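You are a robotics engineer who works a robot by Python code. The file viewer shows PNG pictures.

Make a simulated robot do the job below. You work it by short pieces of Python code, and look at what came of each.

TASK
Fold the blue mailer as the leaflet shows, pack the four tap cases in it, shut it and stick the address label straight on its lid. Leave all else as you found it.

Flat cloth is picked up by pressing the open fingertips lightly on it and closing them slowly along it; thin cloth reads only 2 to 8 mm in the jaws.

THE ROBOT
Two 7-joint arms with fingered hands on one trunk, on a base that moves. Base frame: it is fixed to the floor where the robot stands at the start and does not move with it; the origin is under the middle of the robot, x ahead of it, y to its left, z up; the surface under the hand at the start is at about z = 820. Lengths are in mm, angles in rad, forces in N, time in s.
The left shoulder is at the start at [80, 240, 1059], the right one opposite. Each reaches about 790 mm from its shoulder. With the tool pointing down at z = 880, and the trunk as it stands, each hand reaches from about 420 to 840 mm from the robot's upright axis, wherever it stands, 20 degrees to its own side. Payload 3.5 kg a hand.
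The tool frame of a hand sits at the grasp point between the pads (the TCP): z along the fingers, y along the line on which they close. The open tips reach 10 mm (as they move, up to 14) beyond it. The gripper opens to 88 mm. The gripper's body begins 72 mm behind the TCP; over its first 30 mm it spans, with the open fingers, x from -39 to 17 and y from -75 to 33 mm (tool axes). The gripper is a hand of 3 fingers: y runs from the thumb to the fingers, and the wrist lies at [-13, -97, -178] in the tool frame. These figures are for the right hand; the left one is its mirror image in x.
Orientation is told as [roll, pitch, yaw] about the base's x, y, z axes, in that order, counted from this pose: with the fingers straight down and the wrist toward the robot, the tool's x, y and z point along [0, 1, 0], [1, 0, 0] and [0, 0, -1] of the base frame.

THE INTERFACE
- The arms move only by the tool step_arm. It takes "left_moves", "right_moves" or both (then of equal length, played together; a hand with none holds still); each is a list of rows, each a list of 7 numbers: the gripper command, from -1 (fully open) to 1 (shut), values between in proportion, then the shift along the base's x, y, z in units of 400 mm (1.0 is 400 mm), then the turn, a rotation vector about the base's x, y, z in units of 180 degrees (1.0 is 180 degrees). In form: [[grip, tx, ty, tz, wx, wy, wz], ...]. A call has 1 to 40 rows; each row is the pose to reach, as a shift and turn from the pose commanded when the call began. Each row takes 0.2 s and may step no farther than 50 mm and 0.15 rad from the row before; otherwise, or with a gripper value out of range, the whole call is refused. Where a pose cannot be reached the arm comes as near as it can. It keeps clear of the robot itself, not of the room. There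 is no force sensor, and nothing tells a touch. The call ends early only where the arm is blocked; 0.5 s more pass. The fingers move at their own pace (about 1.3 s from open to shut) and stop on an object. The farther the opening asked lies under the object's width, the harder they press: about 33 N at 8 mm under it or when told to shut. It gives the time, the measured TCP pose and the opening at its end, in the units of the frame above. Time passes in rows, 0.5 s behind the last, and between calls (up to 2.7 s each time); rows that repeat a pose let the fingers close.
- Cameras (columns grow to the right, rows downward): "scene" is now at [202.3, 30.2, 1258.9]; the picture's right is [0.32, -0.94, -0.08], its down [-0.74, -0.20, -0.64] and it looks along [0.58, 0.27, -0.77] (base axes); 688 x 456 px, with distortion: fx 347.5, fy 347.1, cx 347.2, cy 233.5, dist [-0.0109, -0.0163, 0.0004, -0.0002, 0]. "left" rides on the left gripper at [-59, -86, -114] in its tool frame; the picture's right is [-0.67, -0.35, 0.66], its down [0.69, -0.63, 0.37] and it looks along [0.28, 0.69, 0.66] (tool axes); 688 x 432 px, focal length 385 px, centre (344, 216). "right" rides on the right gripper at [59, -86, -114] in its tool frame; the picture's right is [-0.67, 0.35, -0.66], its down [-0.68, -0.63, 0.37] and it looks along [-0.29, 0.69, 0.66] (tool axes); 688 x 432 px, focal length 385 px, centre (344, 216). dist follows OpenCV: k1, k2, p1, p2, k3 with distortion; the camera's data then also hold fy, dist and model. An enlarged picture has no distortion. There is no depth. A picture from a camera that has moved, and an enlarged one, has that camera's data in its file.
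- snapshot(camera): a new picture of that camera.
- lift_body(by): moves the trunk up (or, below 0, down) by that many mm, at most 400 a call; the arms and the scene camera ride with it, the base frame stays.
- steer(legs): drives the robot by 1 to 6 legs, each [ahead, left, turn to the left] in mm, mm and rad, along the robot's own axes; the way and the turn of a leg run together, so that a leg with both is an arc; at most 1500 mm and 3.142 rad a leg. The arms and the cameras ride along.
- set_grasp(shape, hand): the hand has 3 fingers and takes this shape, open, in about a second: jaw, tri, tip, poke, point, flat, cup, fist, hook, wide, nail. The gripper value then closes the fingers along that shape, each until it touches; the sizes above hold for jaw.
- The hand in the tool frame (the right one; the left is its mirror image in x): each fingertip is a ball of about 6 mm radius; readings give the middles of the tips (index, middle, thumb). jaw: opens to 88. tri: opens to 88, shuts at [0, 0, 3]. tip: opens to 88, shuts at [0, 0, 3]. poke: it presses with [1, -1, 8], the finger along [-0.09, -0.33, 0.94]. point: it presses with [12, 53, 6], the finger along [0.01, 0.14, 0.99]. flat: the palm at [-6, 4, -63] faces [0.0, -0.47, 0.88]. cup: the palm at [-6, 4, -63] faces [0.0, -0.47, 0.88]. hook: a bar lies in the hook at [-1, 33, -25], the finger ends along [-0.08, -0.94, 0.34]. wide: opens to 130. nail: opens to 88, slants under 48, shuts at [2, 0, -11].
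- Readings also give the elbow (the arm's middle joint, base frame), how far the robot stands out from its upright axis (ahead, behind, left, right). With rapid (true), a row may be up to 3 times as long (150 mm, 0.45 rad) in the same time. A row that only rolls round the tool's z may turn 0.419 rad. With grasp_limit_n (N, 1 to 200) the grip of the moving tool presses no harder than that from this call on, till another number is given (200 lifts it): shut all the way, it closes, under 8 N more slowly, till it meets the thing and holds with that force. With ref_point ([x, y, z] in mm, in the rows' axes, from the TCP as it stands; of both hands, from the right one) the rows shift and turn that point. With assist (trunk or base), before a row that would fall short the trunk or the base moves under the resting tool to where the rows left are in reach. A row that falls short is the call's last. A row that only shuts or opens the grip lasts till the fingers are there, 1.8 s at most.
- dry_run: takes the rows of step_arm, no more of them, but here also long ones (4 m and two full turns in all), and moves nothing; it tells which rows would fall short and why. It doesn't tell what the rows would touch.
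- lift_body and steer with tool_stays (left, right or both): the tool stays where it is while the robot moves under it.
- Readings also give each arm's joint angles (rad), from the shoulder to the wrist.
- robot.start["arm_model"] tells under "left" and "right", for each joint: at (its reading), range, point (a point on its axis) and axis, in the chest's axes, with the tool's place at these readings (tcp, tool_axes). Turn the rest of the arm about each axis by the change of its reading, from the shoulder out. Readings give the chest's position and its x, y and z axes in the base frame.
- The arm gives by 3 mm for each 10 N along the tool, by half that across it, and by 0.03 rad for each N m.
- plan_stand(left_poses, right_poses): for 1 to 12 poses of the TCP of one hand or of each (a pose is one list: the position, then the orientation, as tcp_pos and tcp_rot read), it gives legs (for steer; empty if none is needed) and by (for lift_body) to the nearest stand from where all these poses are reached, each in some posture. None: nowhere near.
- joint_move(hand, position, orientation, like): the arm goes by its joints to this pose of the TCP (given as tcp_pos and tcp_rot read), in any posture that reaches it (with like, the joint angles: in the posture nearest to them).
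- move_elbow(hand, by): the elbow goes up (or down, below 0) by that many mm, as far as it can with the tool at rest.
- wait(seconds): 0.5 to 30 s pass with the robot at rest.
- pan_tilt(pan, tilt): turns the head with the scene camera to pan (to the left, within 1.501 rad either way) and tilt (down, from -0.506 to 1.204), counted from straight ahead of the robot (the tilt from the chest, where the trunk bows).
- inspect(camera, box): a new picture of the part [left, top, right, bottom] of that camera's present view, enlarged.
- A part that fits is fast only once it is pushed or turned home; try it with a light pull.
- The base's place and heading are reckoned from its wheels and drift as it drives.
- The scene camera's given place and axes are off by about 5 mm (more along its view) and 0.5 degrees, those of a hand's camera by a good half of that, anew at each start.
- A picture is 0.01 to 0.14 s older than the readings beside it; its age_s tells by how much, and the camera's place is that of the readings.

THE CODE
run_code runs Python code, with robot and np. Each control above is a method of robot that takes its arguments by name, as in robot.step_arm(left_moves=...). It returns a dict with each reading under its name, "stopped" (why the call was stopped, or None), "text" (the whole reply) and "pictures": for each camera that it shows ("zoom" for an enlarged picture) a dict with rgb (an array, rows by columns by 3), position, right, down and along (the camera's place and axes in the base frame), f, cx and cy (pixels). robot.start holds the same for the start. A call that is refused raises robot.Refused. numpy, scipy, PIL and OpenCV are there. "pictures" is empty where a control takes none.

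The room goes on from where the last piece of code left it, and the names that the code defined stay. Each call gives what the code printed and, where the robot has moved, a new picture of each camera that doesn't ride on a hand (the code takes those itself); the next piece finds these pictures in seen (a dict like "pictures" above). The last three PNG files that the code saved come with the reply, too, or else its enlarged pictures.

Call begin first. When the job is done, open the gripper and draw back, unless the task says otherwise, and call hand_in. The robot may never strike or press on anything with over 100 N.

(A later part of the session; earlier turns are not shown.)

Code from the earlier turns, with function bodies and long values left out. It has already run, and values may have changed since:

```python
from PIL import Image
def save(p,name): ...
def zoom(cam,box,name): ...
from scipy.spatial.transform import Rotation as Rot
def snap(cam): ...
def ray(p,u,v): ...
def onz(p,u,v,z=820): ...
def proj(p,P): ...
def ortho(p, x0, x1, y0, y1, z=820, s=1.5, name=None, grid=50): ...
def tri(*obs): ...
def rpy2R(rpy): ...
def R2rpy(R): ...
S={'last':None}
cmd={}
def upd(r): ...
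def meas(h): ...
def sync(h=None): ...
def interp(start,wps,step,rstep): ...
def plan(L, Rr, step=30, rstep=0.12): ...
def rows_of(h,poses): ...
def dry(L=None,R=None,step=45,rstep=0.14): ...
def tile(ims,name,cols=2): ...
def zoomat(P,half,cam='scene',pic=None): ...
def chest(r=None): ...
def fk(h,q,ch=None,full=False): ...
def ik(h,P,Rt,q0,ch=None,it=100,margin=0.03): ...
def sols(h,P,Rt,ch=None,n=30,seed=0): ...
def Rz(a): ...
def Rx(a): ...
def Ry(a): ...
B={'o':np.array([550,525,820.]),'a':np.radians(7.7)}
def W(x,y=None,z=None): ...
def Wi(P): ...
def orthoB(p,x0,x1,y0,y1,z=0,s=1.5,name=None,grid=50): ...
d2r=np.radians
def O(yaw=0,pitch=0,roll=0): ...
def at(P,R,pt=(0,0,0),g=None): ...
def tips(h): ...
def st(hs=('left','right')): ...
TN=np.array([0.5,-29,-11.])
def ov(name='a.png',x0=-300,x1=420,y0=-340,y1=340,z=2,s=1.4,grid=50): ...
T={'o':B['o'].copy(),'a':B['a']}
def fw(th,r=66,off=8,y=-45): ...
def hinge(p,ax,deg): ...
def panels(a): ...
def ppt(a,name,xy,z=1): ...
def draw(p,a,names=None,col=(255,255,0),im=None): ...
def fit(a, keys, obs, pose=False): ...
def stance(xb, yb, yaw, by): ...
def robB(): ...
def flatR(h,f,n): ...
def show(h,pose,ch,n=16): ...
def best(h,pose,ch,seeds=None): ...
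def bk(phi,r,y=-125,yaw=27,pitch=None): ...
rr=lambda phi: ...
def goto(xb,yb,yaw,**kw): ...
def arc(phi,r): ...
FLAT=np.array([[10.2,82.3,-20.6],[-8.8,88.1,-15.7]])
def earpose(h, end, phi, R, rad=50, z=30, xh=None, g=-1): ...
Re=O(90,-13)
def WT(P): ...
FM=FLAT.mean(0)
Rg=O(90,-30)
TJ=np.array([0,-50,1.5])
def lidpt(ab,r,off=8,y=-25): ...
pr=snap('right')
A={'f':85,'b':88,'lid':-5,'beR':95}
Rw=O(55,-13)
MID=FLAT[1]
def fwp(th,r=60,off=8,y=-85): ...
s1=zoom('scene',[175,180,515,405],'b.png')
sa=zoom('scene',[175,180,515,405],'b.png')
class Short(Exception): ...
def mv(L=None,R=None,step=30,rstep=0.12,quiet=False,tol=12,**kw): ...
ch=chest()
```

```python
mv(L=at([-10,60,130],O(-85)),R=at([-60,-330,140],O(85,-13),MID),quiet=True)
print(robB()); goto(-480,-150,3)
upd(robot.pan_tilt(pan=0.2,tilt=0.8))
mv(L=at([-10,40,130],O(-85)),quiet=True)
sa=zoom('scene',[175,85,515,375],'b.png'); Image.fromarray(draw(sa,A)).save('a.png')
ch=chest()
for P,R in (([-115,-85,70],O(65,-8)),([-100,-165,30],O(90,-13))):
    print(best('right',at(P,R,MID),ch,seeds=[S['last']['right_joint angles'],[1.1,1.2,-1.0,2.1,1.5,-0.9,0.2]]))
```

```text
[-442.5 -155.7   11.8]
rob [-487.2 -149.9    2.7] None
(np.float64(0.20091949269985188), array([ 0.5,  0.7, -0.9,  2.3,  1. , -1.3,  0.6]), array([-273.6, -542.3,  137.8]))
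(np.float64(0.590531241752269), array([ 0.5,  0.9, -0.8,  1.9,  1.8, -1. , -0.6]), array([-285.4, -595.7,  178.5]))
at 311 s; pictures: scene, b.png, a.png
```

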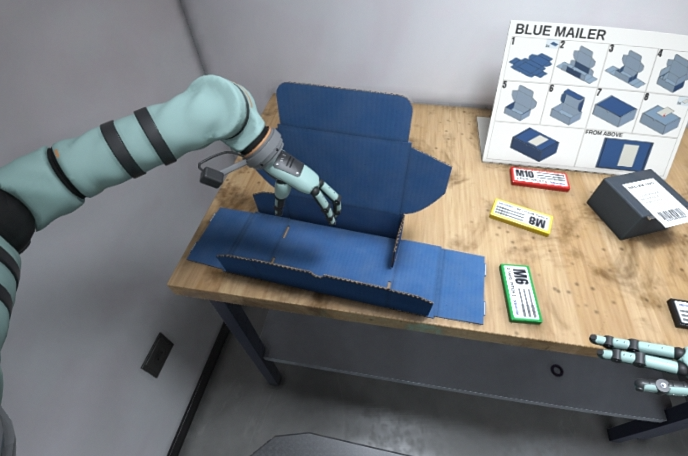

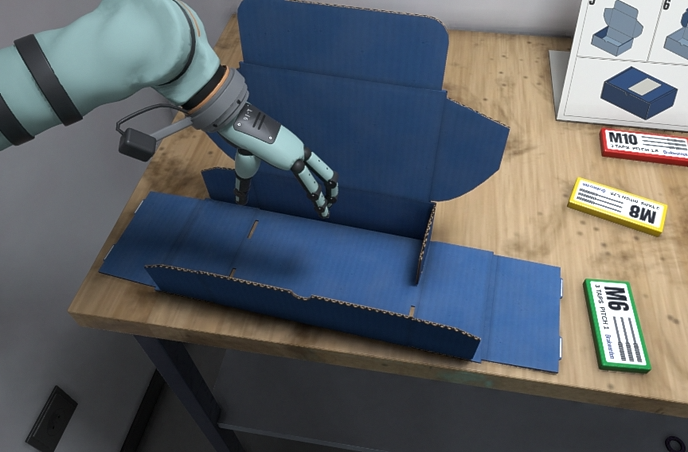

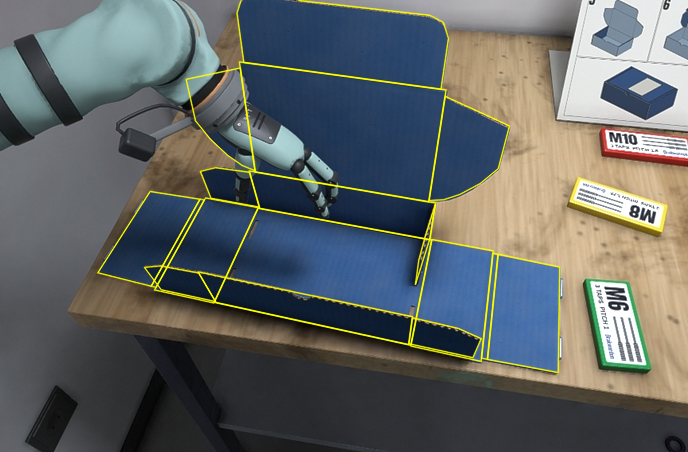

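```python
mv(L=[at([15,35,25],O(-85)),at([15,35,4],O(-85))],step=15,quiet=True)
Rw=O(70,-10)
mv(R=[at([-115,-210,110],Rw,MID),at([-108,-85,70],Rw,MID)],step=25)
mv(R=[fwp(t) for t in (85,95,105,115,125,134)],step=10); p1=snap('right'); s1=zoom('scene',[175,170,515,395],'b.png')
mv(R=[fwp(t) for t in (120,105,90)]+[at([-108,-85,65],Rw,MID),at([-115,-190,60],O(85,-13),MID)],step=15,quiet=True)
sa=zoom('scene',[175,170,515,395],'b.png')
tile([draw(s1,dict(A,f=134),['f','feL','feR','iR','iL']),draw(sa,dict(A,f=90),['f','feL','feR','iR','iL'])],'a.png')
```

```text
R B [-142.7 -161.2   40.2] err [ 2.3 -0.2  1. ] rerr [-0. -0.  0.] w 80.9 tips [[-126.7, -86.6, 74.4], [-105.8, -86.2, 69.2], [-160.8, -112.7, 88.1]] elbB [-282. -546.  135.] q [0.49, 0.69, -0.81, 2.24, 1.09, -1.23, 0.38]
R B [ -74.6 -162.    21.6] err [ 2.4 -1.1  2.6] rerr [ 0.2 -0.4  0.5] w 80.9 tips [[-59.5, -87.4, 56.2], [-37.8, -84.7, 58.1], [-93.4, -113.9, 69.6]] elbB [-251. -531.  146.] q [0.59, 0.66, -0.79, 1.98, 1.22, -1.09, 0.15]
at 325 s; pictures: scene, b.png, a.png
```

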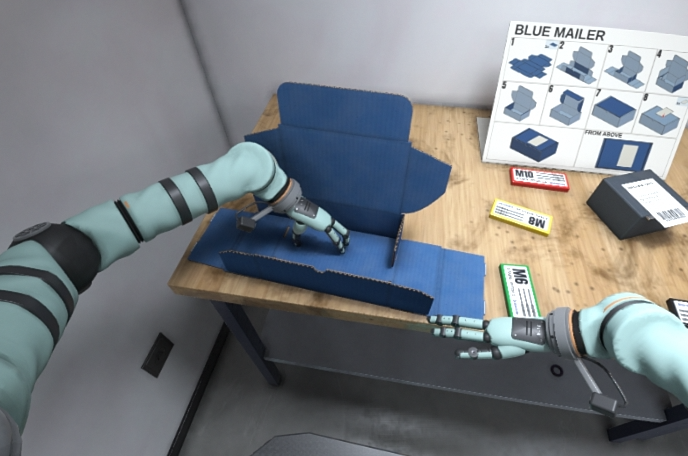

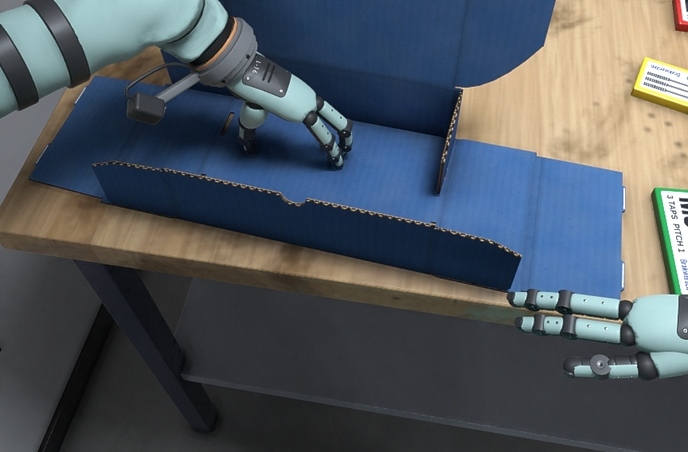

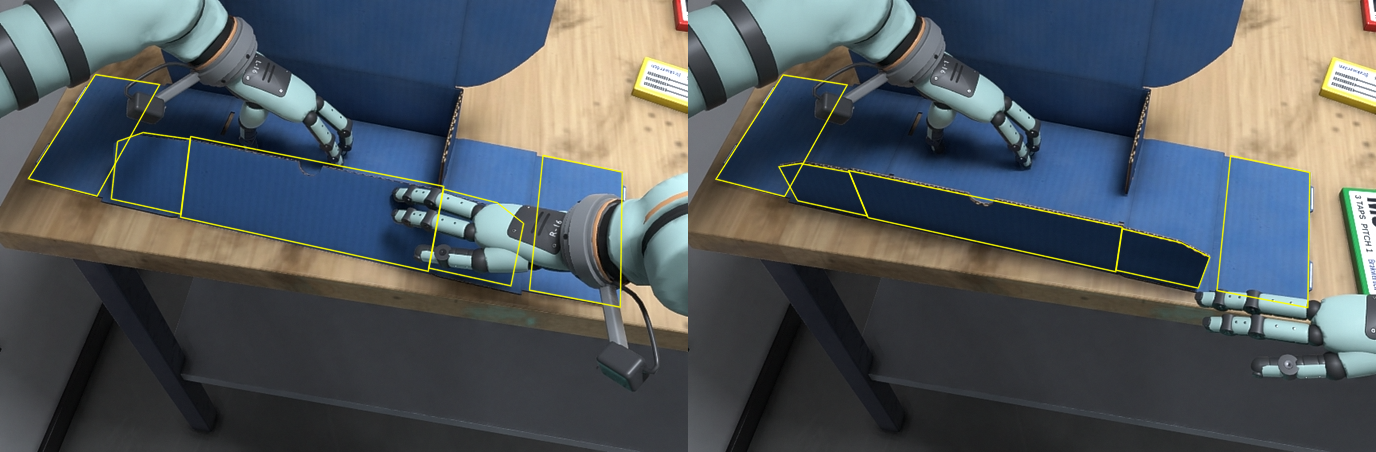

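```python
A['f']=91
wp=[earpose('right',-1,f,Re,rad=r,xh=-76,z=28) for f,r in ((-20,55),(0,53),(20,52),(40,52),(60,52),(80,50),(100,48),(112,47),(122,47))]
for w in wp: print(Wi(w[0]+FLAT@w[1].T).round(0).tolist())
mv(R=wp[:1],step=15,quiet=True)
mv(R=wp[1:],step=8); s1=zoom('scene',[330,200,500,330],'b.png')
mv(R=[wp[6],wp[4],(wp[4][0]+W(10,-40,20)-W(0,0,0),Re,-1),at([-20,-260,110],Re,MID)],step=12,quiet=True)
sa=zoom('scene',[175,170,515,395],'b.png'); pl=snap('left'); A['feR']=90
tile([s1['rgb'],draw(sa,A,['f','feL','feR','beR','iR','iL']),pl['rgb']],'a.png')
```

```text
[[-118.0, -167.0, 30.0], [-100.0, -159.0, 26.0]]
[[-102.0, -173.0, 30.0], [-84.0, -166.0, 26.0]]
[[-84.0, -175.0, 30.0], [-65.0, -168.0, 26.0]]
[[-65.0, -171.0, 30.0], [-46.0, -163.0, 26.0]]
[[-48.0, -160.0, 30.0], [-29.0, -152.0, 26.0]]
[[-38.0, -142.0, 30.0], [-20.0, -134.0, 26.0]]
[[-36.0, -122.0, 30.0], [-18.0, -114.0, 26.0]]
[[-39.0, -110.0, 30.0], [-20.0, -102.0, 26.0]]
[[-41.0, -103.0, 30.0], [-22.0, -96.0, 26.0]]
R B [ -25.1 -179.4   -7.5] err [ 1.4 -1.2  1.4] rerr [-0.1 -0.1  0.1] w 80.9 tips [[-39.0, -105.9, 29.5], [-19.4, -95.4, 29.0], [-60.6, -144.3, 42.3]] elbB [-211. -513.  171.] q [0.76, 0.64, -0.83, 1.52, 1.92, -1.13, -0.7]
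at 341 s; pictures: scene, b.png, a.png
```

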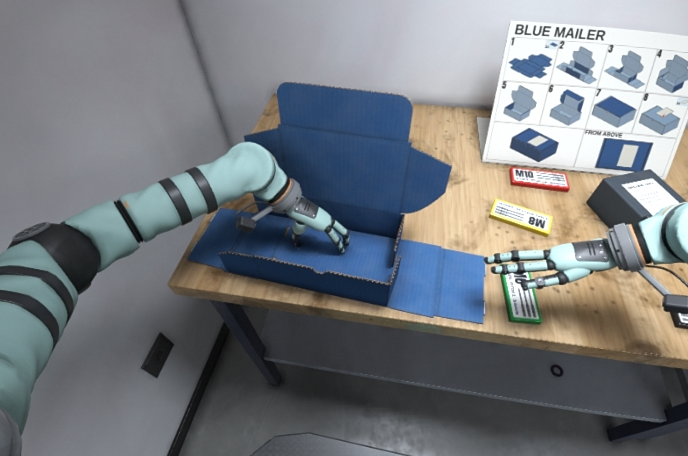

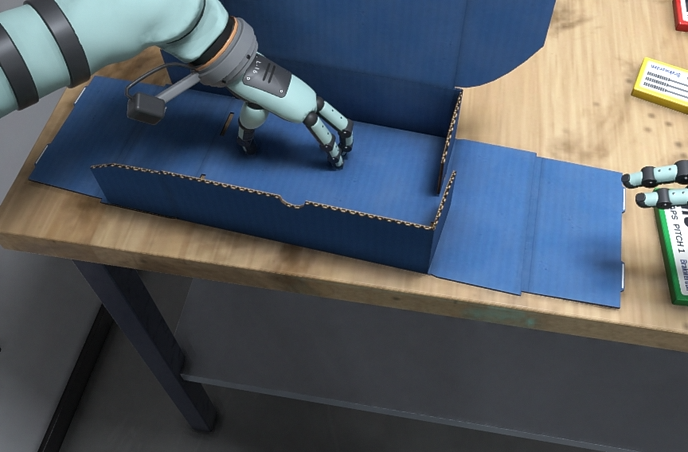

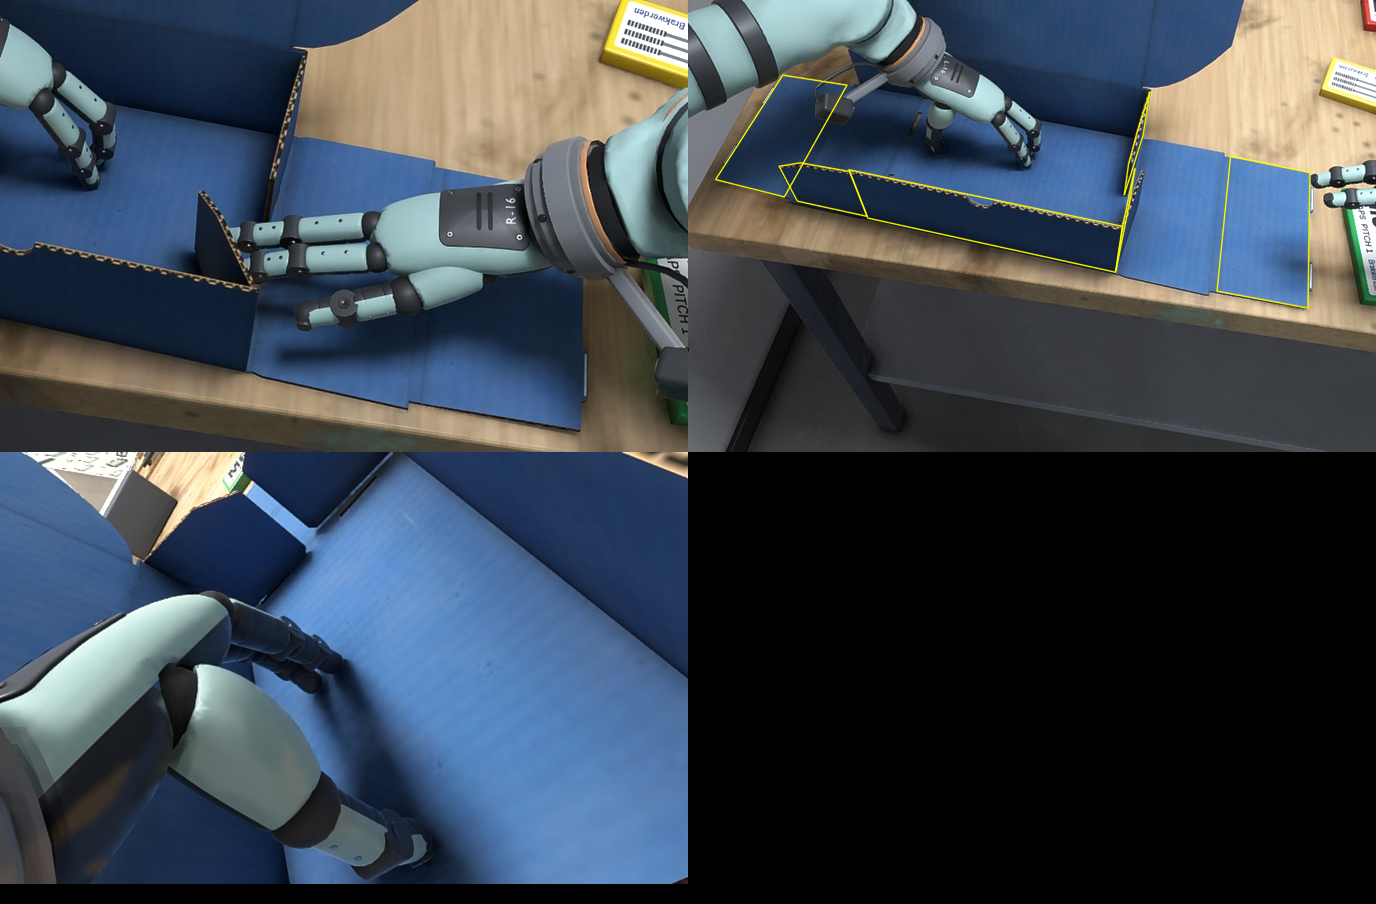

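```python
A['feR']=86
mv(L=[at([10,40,120],O(-85)),at([-20,270,150],O(-88,-5))],R=[at([-20,-230,190],O(88,-5),MID)]*2,quiet=True)
upd(robot.set_grasp(shape='jaw',hand='right')); cmd['right'][2]=-1
upd(robot.set_grasp(shape='flat',hand='left')); cmd['left'][2]=-1
mv(R=[at([5,-30,130],O(85),g=-1),at([10,-25,25],O(85))],quiet=True)
mv(R=at([10,-25,3],O(85)),step=8)
Rle=O(-90,-10)
wb=[earpose('left',1,f,Rle,rad=r,xh=75,z=28) for f,r in ((-20,55),(0,53),(20,51),(40,50),(60,50),(80,48),(100,46),(112,45),(122,45))]
p0=(wb[0][0]+W(0,50,10)-W(0,0,0),Rle,-1)
dry(L=[p0]+wb)
mv(L=[p0,wb[0]],step=20); print(S['last']['stands out'])
save(snap('left'),'a.png')
```

```text
R B [ 12.1 -25.5   9.5] err [ 2.1 -0.5  6.5] rerr [ 0.7 -0.3  0. ] w 84.6 tips [[11.2, 24.8, 8.0], [25.1, 24.4, 8.1], [8.4, -75.3, 8.2]] elbB [-144. -364.  215.] q [1.15, 0.25, -1.06, 1.15, 1.62, -1.08, -0.23]
left hand would fall short: row 3, 4, 5, 6, 7, 8, 9, 10 (row 3: the arm is stretched; short by 24.0 mm and 0.017 rad; another posture of the arm reaches the last pose; with assist the robot looks for a place from which the rows are in reach)
left fingertips at the last pose, as now bent (base frame): [[435.0, 618.0, 851.0], [455.0, 612.0, 844.0], [409.0, 652.0, 863.0]]
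L B [ 46.5 279.   78.1] err [-64.5  36.1  82.8] rerr [2.3 0.1 0.9] w 0.0 tips [[37.9, 201.4, 109.7], [56.4, 194.5, 101.5], [13.7, 235.9, 122.4]] elbB [-183.  247.  301.] q [1.2, 0.8, -0.55, 0.21, 2.51, -2.22, -1.22]
ODD ['left hand out of reach, approached as far as the arm can: row 6 (row 6: the arm is stretched; short by 22.0 mm and 0.017 rad)']
Traceback (most recent call last):
  File "code74", line 11, in <module>
    mv(L=[p0,wb[0]],step=20); print(S['last']['stands out'])
    ~~^^^^^^^^^^^^^^^^^^^^^^
  File "code70", line 16, in mv
    raise Short()
Short
at 355 s; pictures: scene
```

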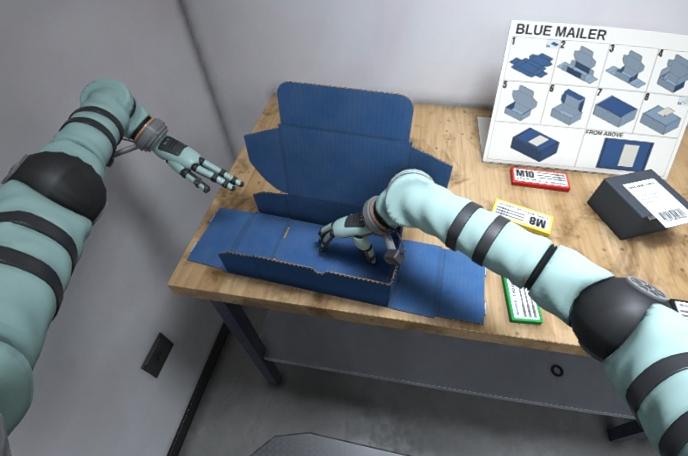

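```python
def chk(L=None,R=None,step=45,rstep=0.14):
    if isinstance(L,tuple): L=[L]
    if isinstance(R,tuple): R=[R]
    out=plan(L,R,step,rstep)
    r=robot.dry_run(**{h+'_moves':rows_of(h,out[h][:40]) for h in out})
    if 'every row is in reach' not in r['text']: print(r['text'][:600]); raise Short()
FML=FM*[-1,1,1]; Rle=O(-85,-12)
wf=[earpose('left',-1,f,Rle,rad=r,xh=-76,z=28) for f,r in ((-20,55),(0,53),(20,52),(40,52),(60,52),(80,50),(100,48),(112,47),(123,47))]
pre=[at([-20,225,125],Rle,FML),at([-112,215,105],Rle,FML),wf[0]]
chk(L=pre+wf)
mv(L=pre,step=25); print(S['last']['stands out'])
mv(L=wf[1:],step=8); s1=zoom('scene',[170,180,340,310],'b.png')
mv(L=[wf[6],wf[4],(wf[4][0]+W(10,35,20)-W(0,0,0),Rle,-1),at([-20,200,110],Rle,FML)],step=12,quiet=True)
sa=zoom('scene',[175,170,515,395],'b.png'); pr=snap('right'); A['feL']=88
tile([s1['rgb'],draw(sa,A,['f','feL','feR','beR','iR','iL']),pr['rgb']],'a.png')
```

```text
L B [-117.7  241.    -7.1] err [-1.8 -1.1  0.4] rerr [0.1 0.1 0. ] w 0.0 tips [[-120.8, 165.5, 30.1], [-101.8, 159.4, 22.4], [-147.5, 199.0, 40.2]] elbB [-400.  348.  196.] q [0.22, 1.02, -0.17, 1.44, 2.42, -1.74, -1.08]
[551.0, 248.0, 573.0, 310.0]
L B [-38.4 178.8  -7. ] err [-1.4 -0.4  0.5] rerr [-0.   0.1  0.2] w 0.0 tips [[-41.3, 103.3, 30.3], [-22.2, 95.6, 28.9], [-68.1, 136.7, 40.4]] elbB [-325.  306.  180.] q [0.49, 0.86, -0.31, 1.28, 2.3, -1.7, -0.99]
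at 370 s; pictures: scene, b.png, a.png
```

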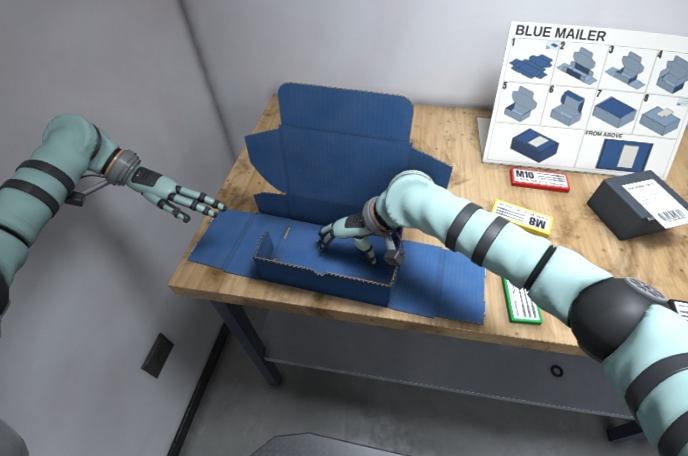

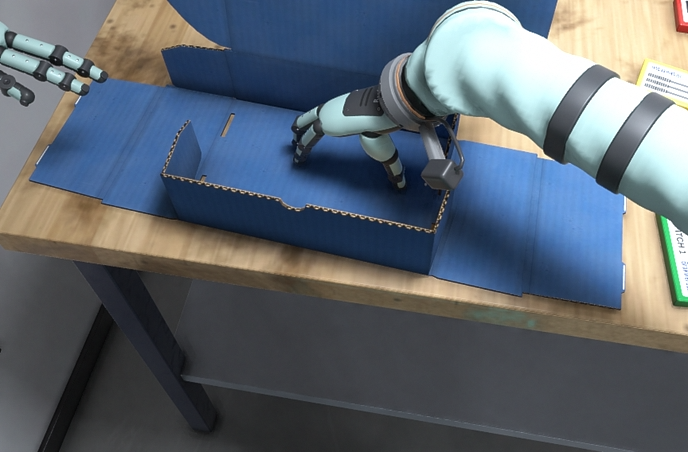

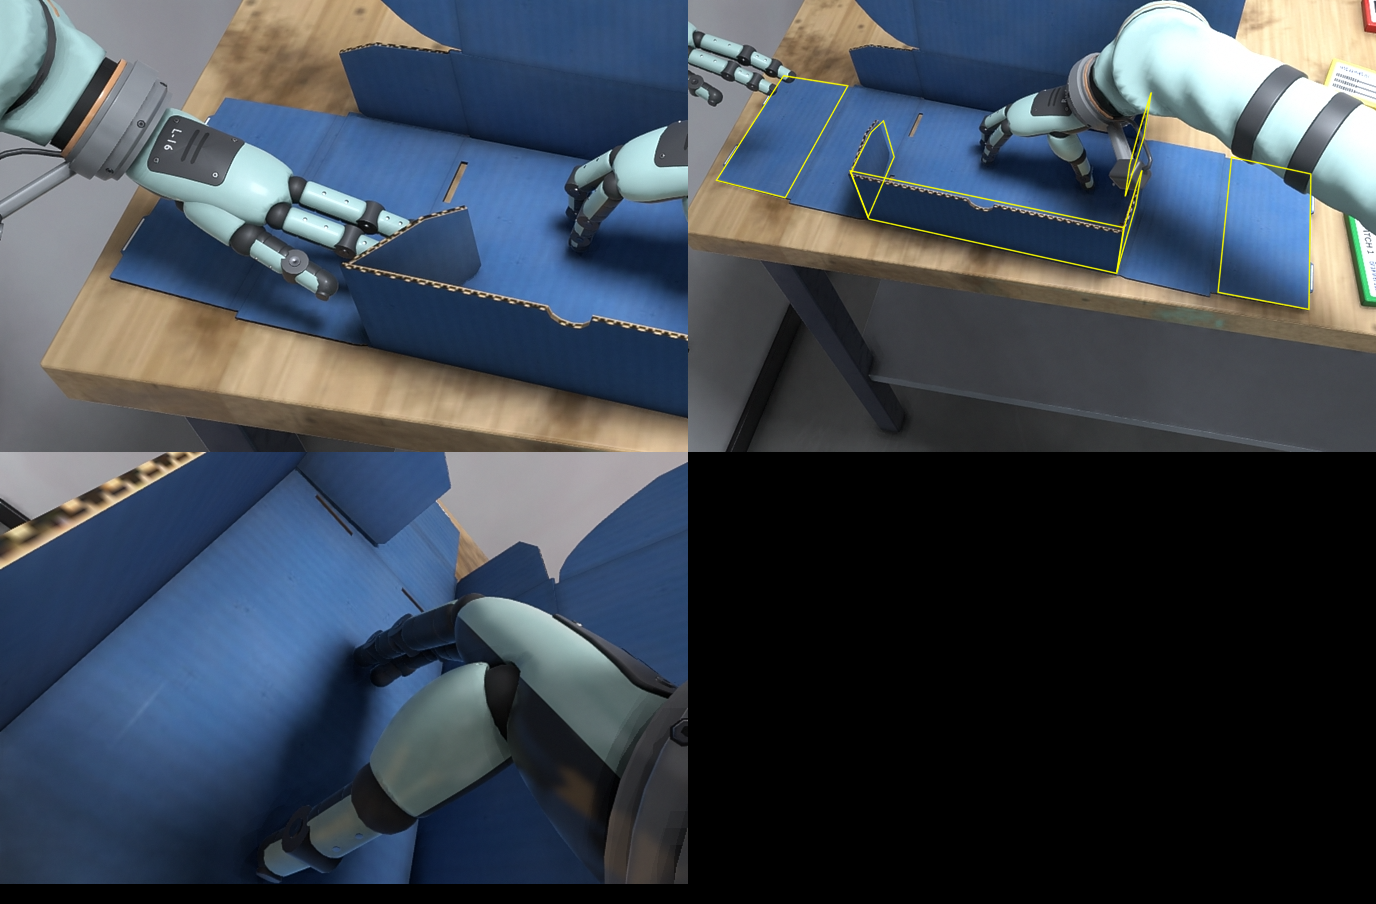

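```python
mv(R=at([10,-25,40],O(85)),quiet=True)
goto(-432,-150,-8,tool_stays='both'); st(); print(S['last']['stands out'])
upd(robot.pan_tilt(pan=0.4,tilt=0.8))
mv(R=at([10,-25,3],O(85)),step=10)
sa=zoom('scene',[175,85,515,375],'b.png'); Image.fromarray(draw(sa,A)).save('a.png')
Rle=O(-88,-8)
wb=[earpose('left',1,f,Rle,rad=r,xh=75,z=28) for f,r in ((-18,55),(0,53),(20,51),(40,50),(60,50),(80,48),(100,46),(112,45),(122,45))]
pre=[at([20,225,90],Rle,FML),at([104,215,45],Rle,FML),wb[0]]
chk(L=pre+wb)
```

```text
rob [-426.  -150.4   -8.1] None
L B [-27.3 281.8  72.8] err [0. 0. 0.] rerr [0. 0. 0.] w 80.7 tips [[-30.4, 206.1, 108.9], [-10.9, 199.0, 106.9], [-57.1, 239.6, 120.0]] elbB [-312.  368.  263.] q [-0.09, 1.27, 0.14, 1.44, 2.7, -1.79, -1.06]
R B [ 10.  -23.6  40.5] err [0. 0. 0.] rerr [0. 0. 0.] w 79.4 tips [[8.8, 26.6, 38.2], [23.2, 25.0, 36.6], [5.9, -73.7, 40.6]] elbB [-127. -373.  233.] q [1.25, 0.1, -1.14, 1.23, 1.62, -1.14, -0.1]
[488.0, 262.0, 661.0, 304.0]
R B [ 10.6 -23.5   8.3] err [0.6 1.5 5.3] rerr [ 1.2 -0.4 -0.1] w 78.5 tips [[9.8, 26.9, 7.3], [23.9, 26.7, 8.0], [6.2, -73.5, 7.0]] elbB [-137. -370.  213.] q [1.18, 0.08, -1.15, 1.18, 1.57, -1.07, -0.19]
at 382 s; pictures: scene, b.png, a.png
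```

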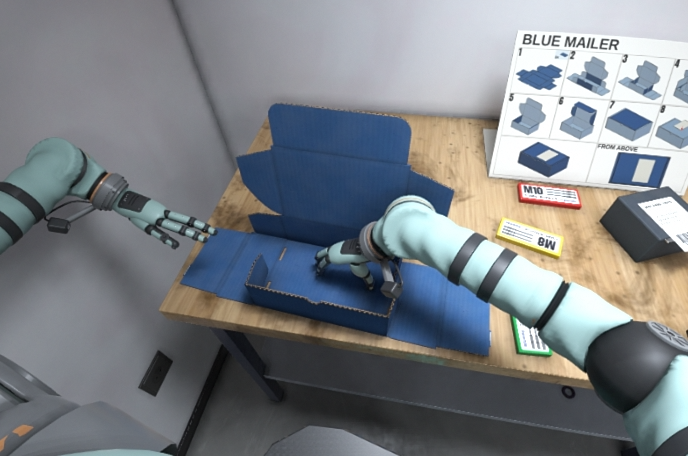

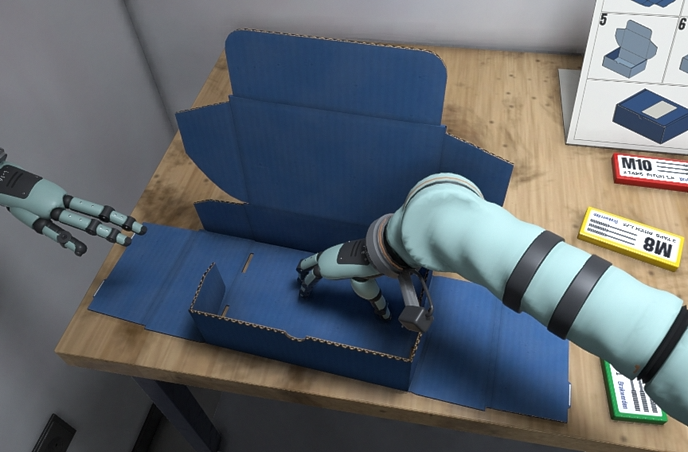

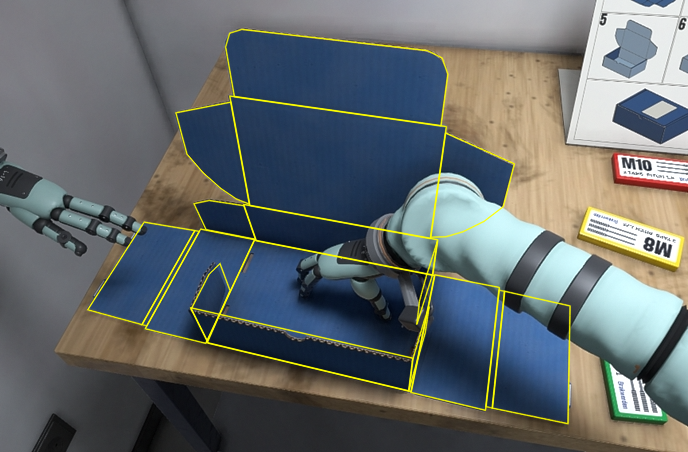

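```python
pre=[at([20,212,95],Rle,FML),at([104,212,50],Rle,FML),wb[0]]
mv(L=pre,step=20); p0=snap('left')
mv(L=wb[1:],step=8); s1=zoom('scene',[170,190,340,320],'b.png')
mv(L=[wb[6],wb[4],(wb[4][0]+W(-10,35,15)-W(0,0,0),Rle,-1),at([0,190,110],Rle,FML)],step=12,quiet=True)
sa=zoom('scene',[175,170,515,395],'b.png'); pr=snap('right'); A['beL']=88
tile([s1['rgb'],draw(sa,A,['f','feL','feR','beL','iR','iL']),pr['rgb'],p0['rgb']],'a.png')
```

```text
L B [105.9 244.9  -1.9] err [-0.6 -0.4 -0.1] rerr [-0.1 -0.1 -0.1] w 80.7 tips [[98.5, 167.3, 29.1], [117.5, 159.3, 26.6], [73.7, 201.5, 42.6]] elbB [-156.  278.  222.] q [0.65, 0.96, -0.26, 0.74, 2.4, -1.94, -1.19]
L B [ 25.  186.2   0.4] err [-1.7 -1.1  2.2] rerr [-0.2 -0.3 -0.2] w 0.0 tips [[17.3, 109.0, 33.3], [35.8, 102.4, 26.2], [-7.4, 142.9, 44.9]] elbB [-253.  327.  206.] q [0.23, 1.06, -0.17, 1.42, 2.35, -1.63, -1.02]
at 398 s; pictures: scene, b.png, a.png
```

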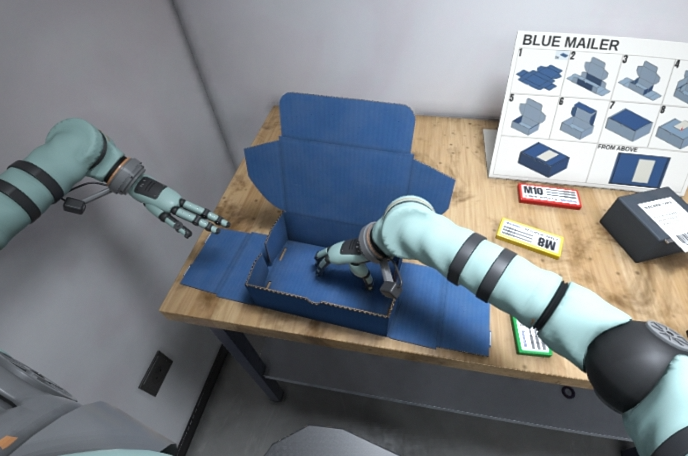

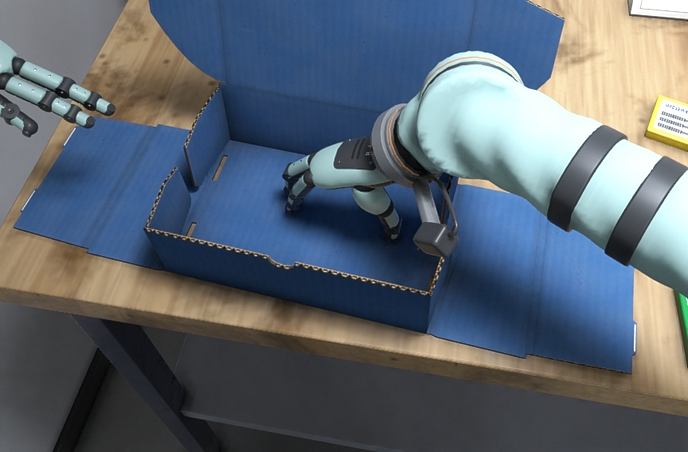

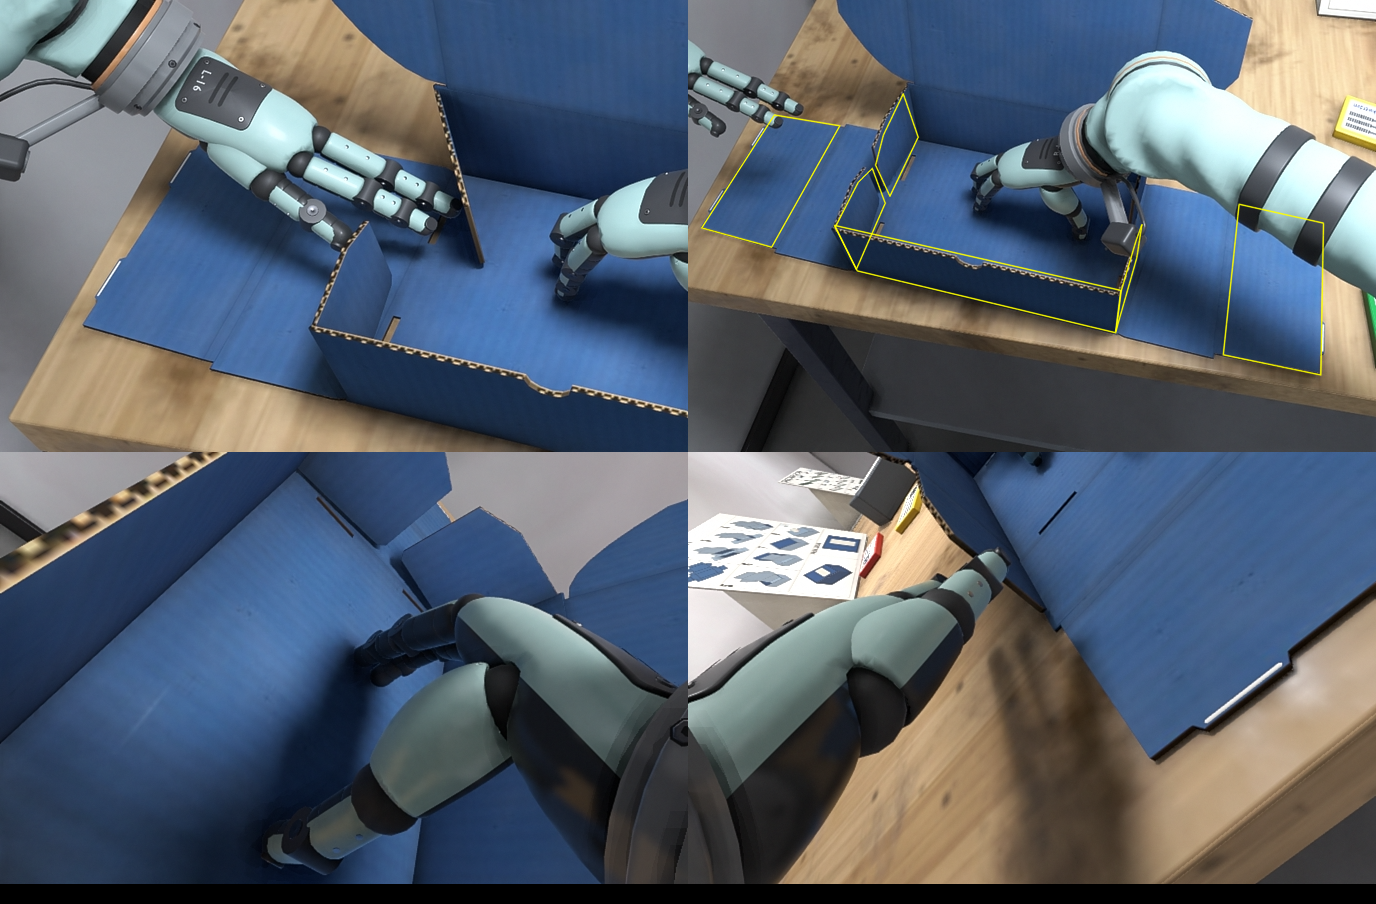

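```python
mv(R=[at([5,-25,120],O(85)),at([-30,-270,190],O(85))],quiet=True)
sa=zoom('scene',[175,85,515,375],'b.png'); z2=zoom('scene',[230,190,430,340],'c.png'); pl=snap('left'); pr=snap('right')
a=dict(A,b=84,lid=-10,beL=84,beR=90)
tile([draw(z2,a),draw(pr,a)],'a.png')
```

```text
at 403 s; pictures: scene, b.png, c.png, a.png
```

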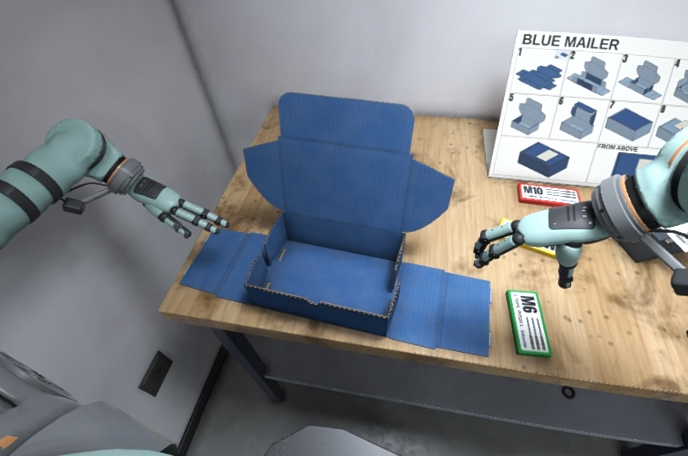

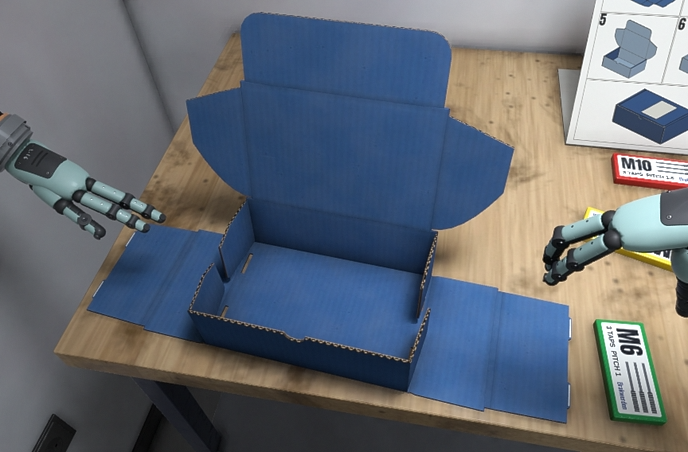

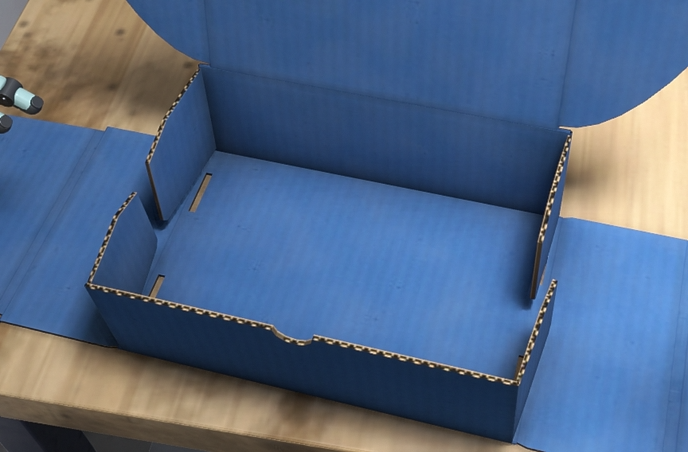

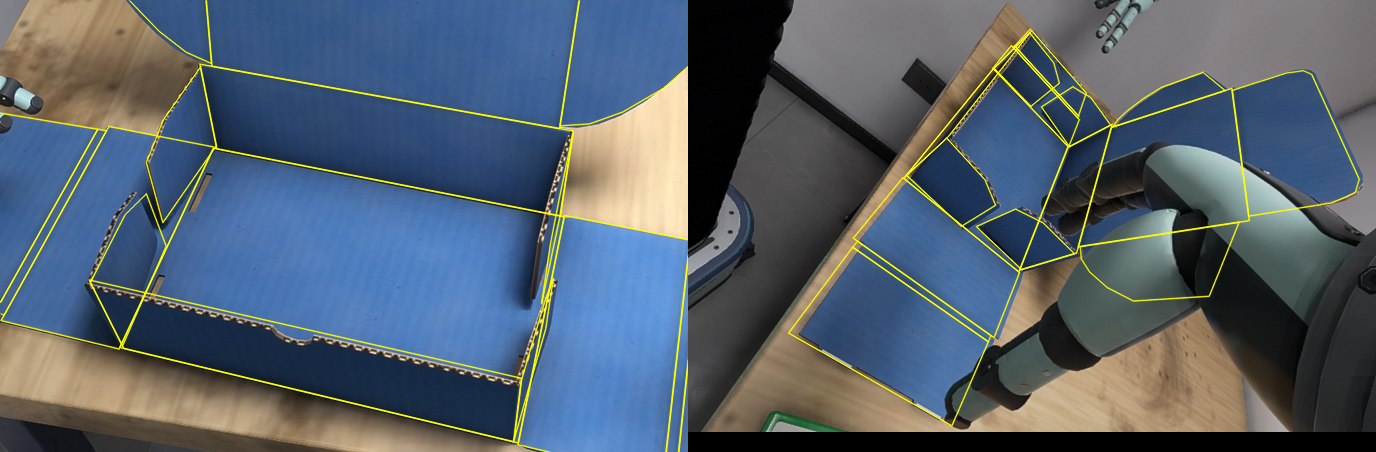

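```python
A.update(b=84,lid=-10,beL=84,beR=95,feL=82,feR=85,f=89)
mv(L=at([-60,150,190],O(-75,-5)),R=at([-60,-330,190],O(85)),quiet=True)
upd(robot.set_grasp(shape='jaw',hand='left')); cmd['left'][2]=-1
upd(robot.set_grasp(shape='nail',hand='right')); cmd['right'][2]=-1
goto(-465,-150,10,tool_stays='both'); upd(robot.pan_tilt(pan=0.0,tilt=0.8))
mv(L=at([-76,0,150],O(0,5),g=-0.2),R=at([-20,-340,130],O(90,-30),TN,0)); print(S['last']['stands out'])
sa=zoom('scene',[200,85,560,375],'b.png'); pl=snap('left'); tile([draw(sa,A),draw(pl,A)],'a.png')
print(WT(B['o']),np.degrees(B['a']-T['a']))
```

```text
rob [-464.2 -150.3   10.6] None
L B [-76.4  -1.3 149.3] err [-0.4 -1.3 -0.7] rerr [ 0.2  0.1 -0.1] w 54.7 tips [[-44.6, -6.4, 142.8], [-44.6, 7.7, 143.3], [-109.3, -1.3, 148.8]] elbB [-224.  293.  318.] q [1.29, 0.87, -1.13, 2.27, 1.5, -1.92, 2.05]
R B [ -18.7 -310.   134.5] err [ 0.8 -0.6 -0.5] rerr [ 0.1 -0.  -0.1] w 42.8 tips [[-18.2, -290.2, 157.2], [-10.8, -332.0, 167.3], [-19.0, -340.9, 129.7]] elbB [-248. -638.  260.] q [0.32, 1.26, -0.35, 1.87, 2.65, -1.1, -1.02]
[473.0, 262.0, 450.0, 592.0]
[-128.    -2.3    0. ] -3.980208538389266
at 417 s; pictures: scene, b.png, a.png
```

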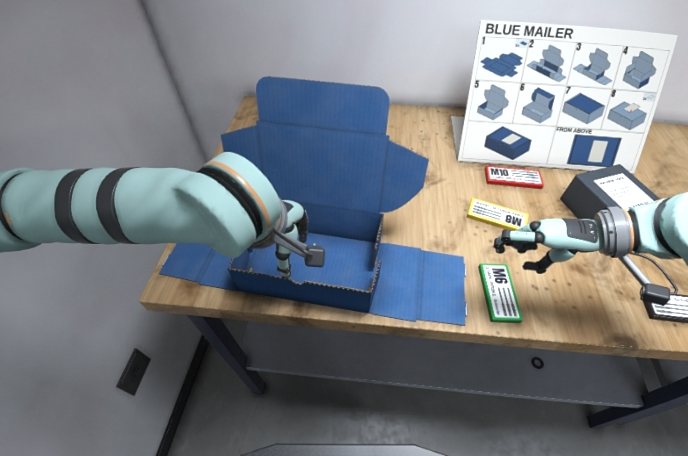

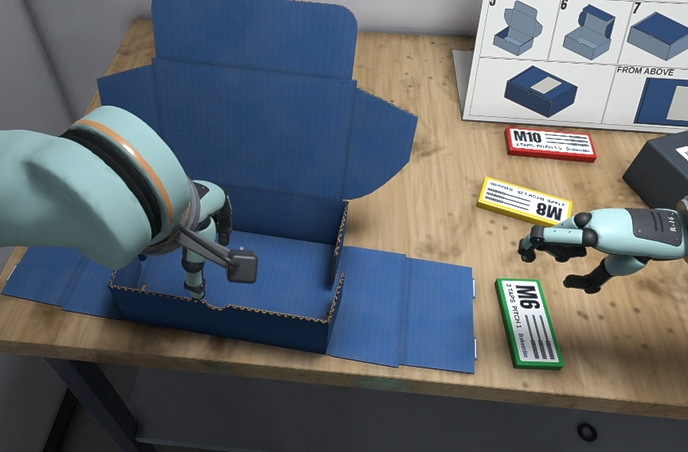

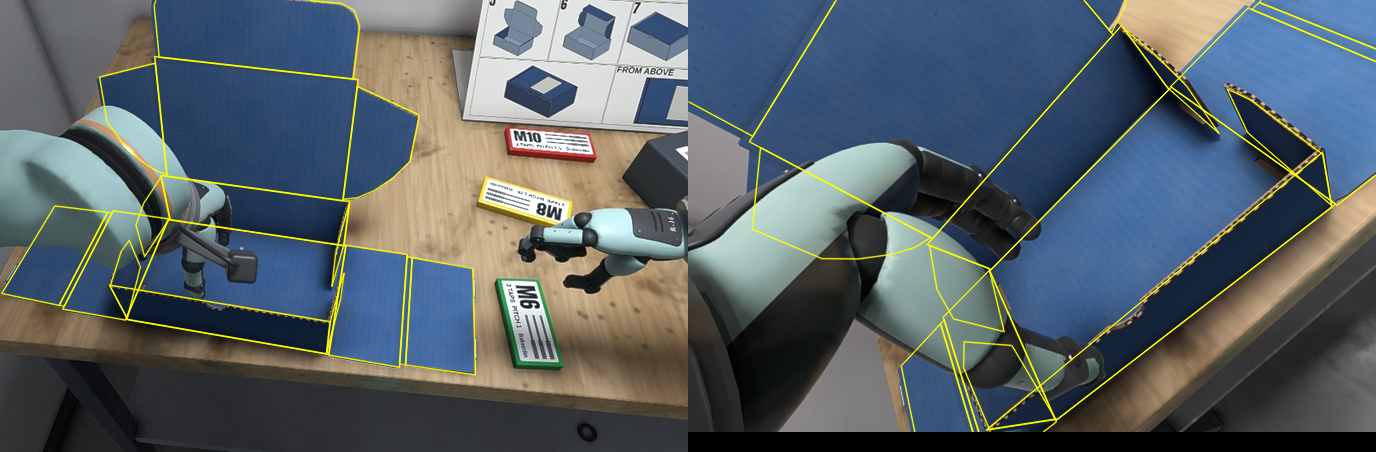

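```python
mv(L=[at([-76,0,50],O(0,5),g=-0.2)],quiet=True)
mv(L=[(None,None,0.5),(None,None,1)],grasp_limit_n=15,quiet=True); upd(robot.wait(seconds=0.5))
mv(L=at([-76,0,55],O(0,5)),quiet=True)
B['a']=T['a']; B['o']=T['o']+Rz(T['a'])@[-58,4,0]
mv(L=at([-76,0,55],O(0,5)),step=8,rstep=0.02)
mv(L=[at([-64,0,80],O(0,11)),at([-49,0,101],O(0,18))],R=[at([-15,-325,90],O(90,-30),TN,0),at([-15,-315,50],O(90,-30),TN,0)],step=10)
sa=zoom('scene',[330,150,560,300],'b.png'); pr=snap('right'); save(pr,'a.png')
```

```text
L B [-76.6  -1.4  53.9] err [-0.6 -1.4 -1.1] rerr [ 0.3 -0.1 -0. ] w 0.0 tips [[-73.5, -5.0, 50.5], [-71.9, 9.3, 49.3], [-82.6, -0.4, 52.6]] elbB [-278.  278.  251.] q [1.11, 0.72, -1.17, 1.91, 1.16, -1.68, 1.8]
L B [-49.4  -0.2 100.7] err [-0.4 -0.2 -0.3] rerr [-0.2  0.2  0. ] w 0.0 tips [[-47.1, -10.0, 98.1], [-46.4, 7.8, 96.8], [-55.4, -1.2, 99.3]] elbB [-251.  252.  295.] q [1.28, 0.67, -1.1, 1.67, 1.58, -1.76, 1.64]
R B [ -14.5 -284.1   54.1] err [-0.   0.3 -0.9] rerr [0.4 0.1 0.2] w 42.8 tips [[-14.0, -264.4, 76.9], [-6.3, -306.2, 86.8], [-14.6, -314.9, 49.1]] elbB [-279. -534.  202.] q [0.65, 0.87, -0.51, 1.26, 2.59, -1.43, -1.09]
at 427 s; pictures: scene, b.png, a.png
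```

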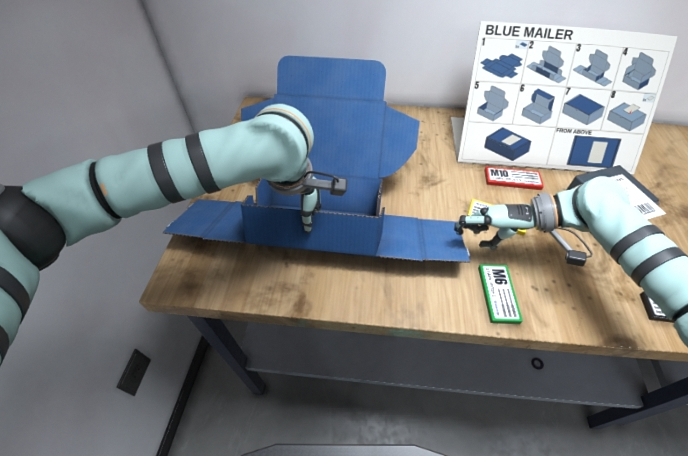

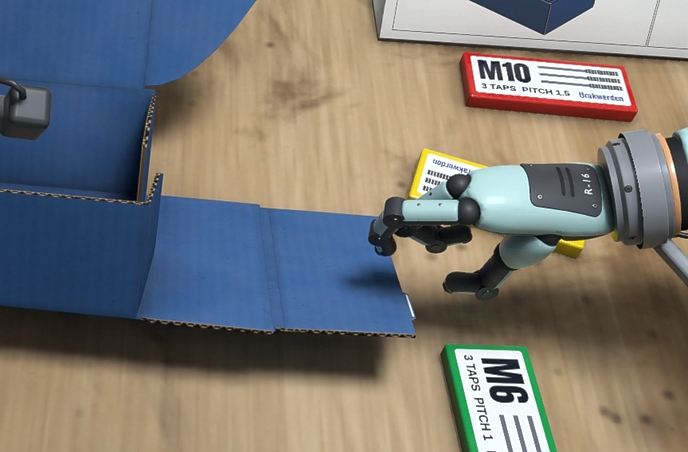

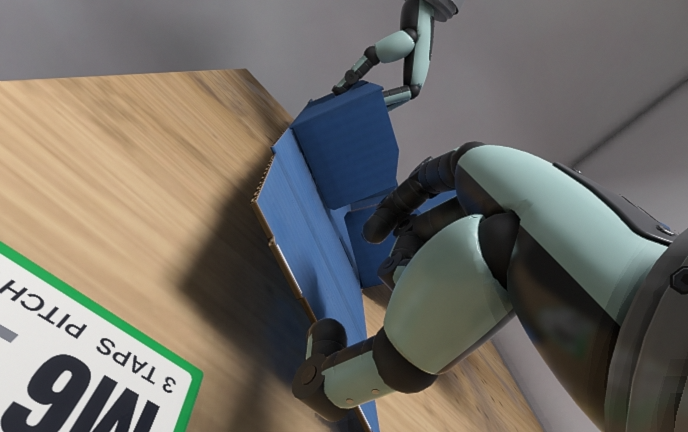

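```python
X,e=tri((sa,415,336),(pr,252,201)); print(Wi(X),e)
Rs=O(90,-36)
mv(R=[at([-15,-300,22],Rs,TN,0),at([-15,-292,17],Rs,TN,0)],step=10); p1=snap('right')
mv(R=[at([-15,-266,17],Rs,TN,0)],step=7)
sa=zoom('scene',[330,150,560,300],'b.png'); pr=snap('right'); tile([p1['rgb'],pr['rgb']],'a.png')
```

```text
[ -60.8 -280.4   55.3] [5.8, 9.2]
R B [ -13.  -261.8   24.9] err [ 1.5  0.3 -0.2] rerr [0.1 0.3 0.2] w 42.8 tips [[-12.5, -244.5, 49.5], [-4.8, -287.0, 55.2], [-13.1, -292.0, 16.9]] elbB [-280. -500.  169.] q [0.63, 0.72, -0.43, 1.12, 2.59, -1.51, -1.17]
R B [ -13.6 -236.6   22.9] err [ 0.9 -0.5 -2.2] rerr [0.1 0.3 0.2] w 42.8 tips [[-13.0, -219.3, 47.5], [-5.3, -261.8, 53.2], [-13.7, -266.7, 14.9]] elbB [-276. -492.  162.] q [0.64, 0.68, -0.44, 1.15, 2.53, -1.44, -1.16]
at 429 s; pictures: scene, b.png, a.png
```

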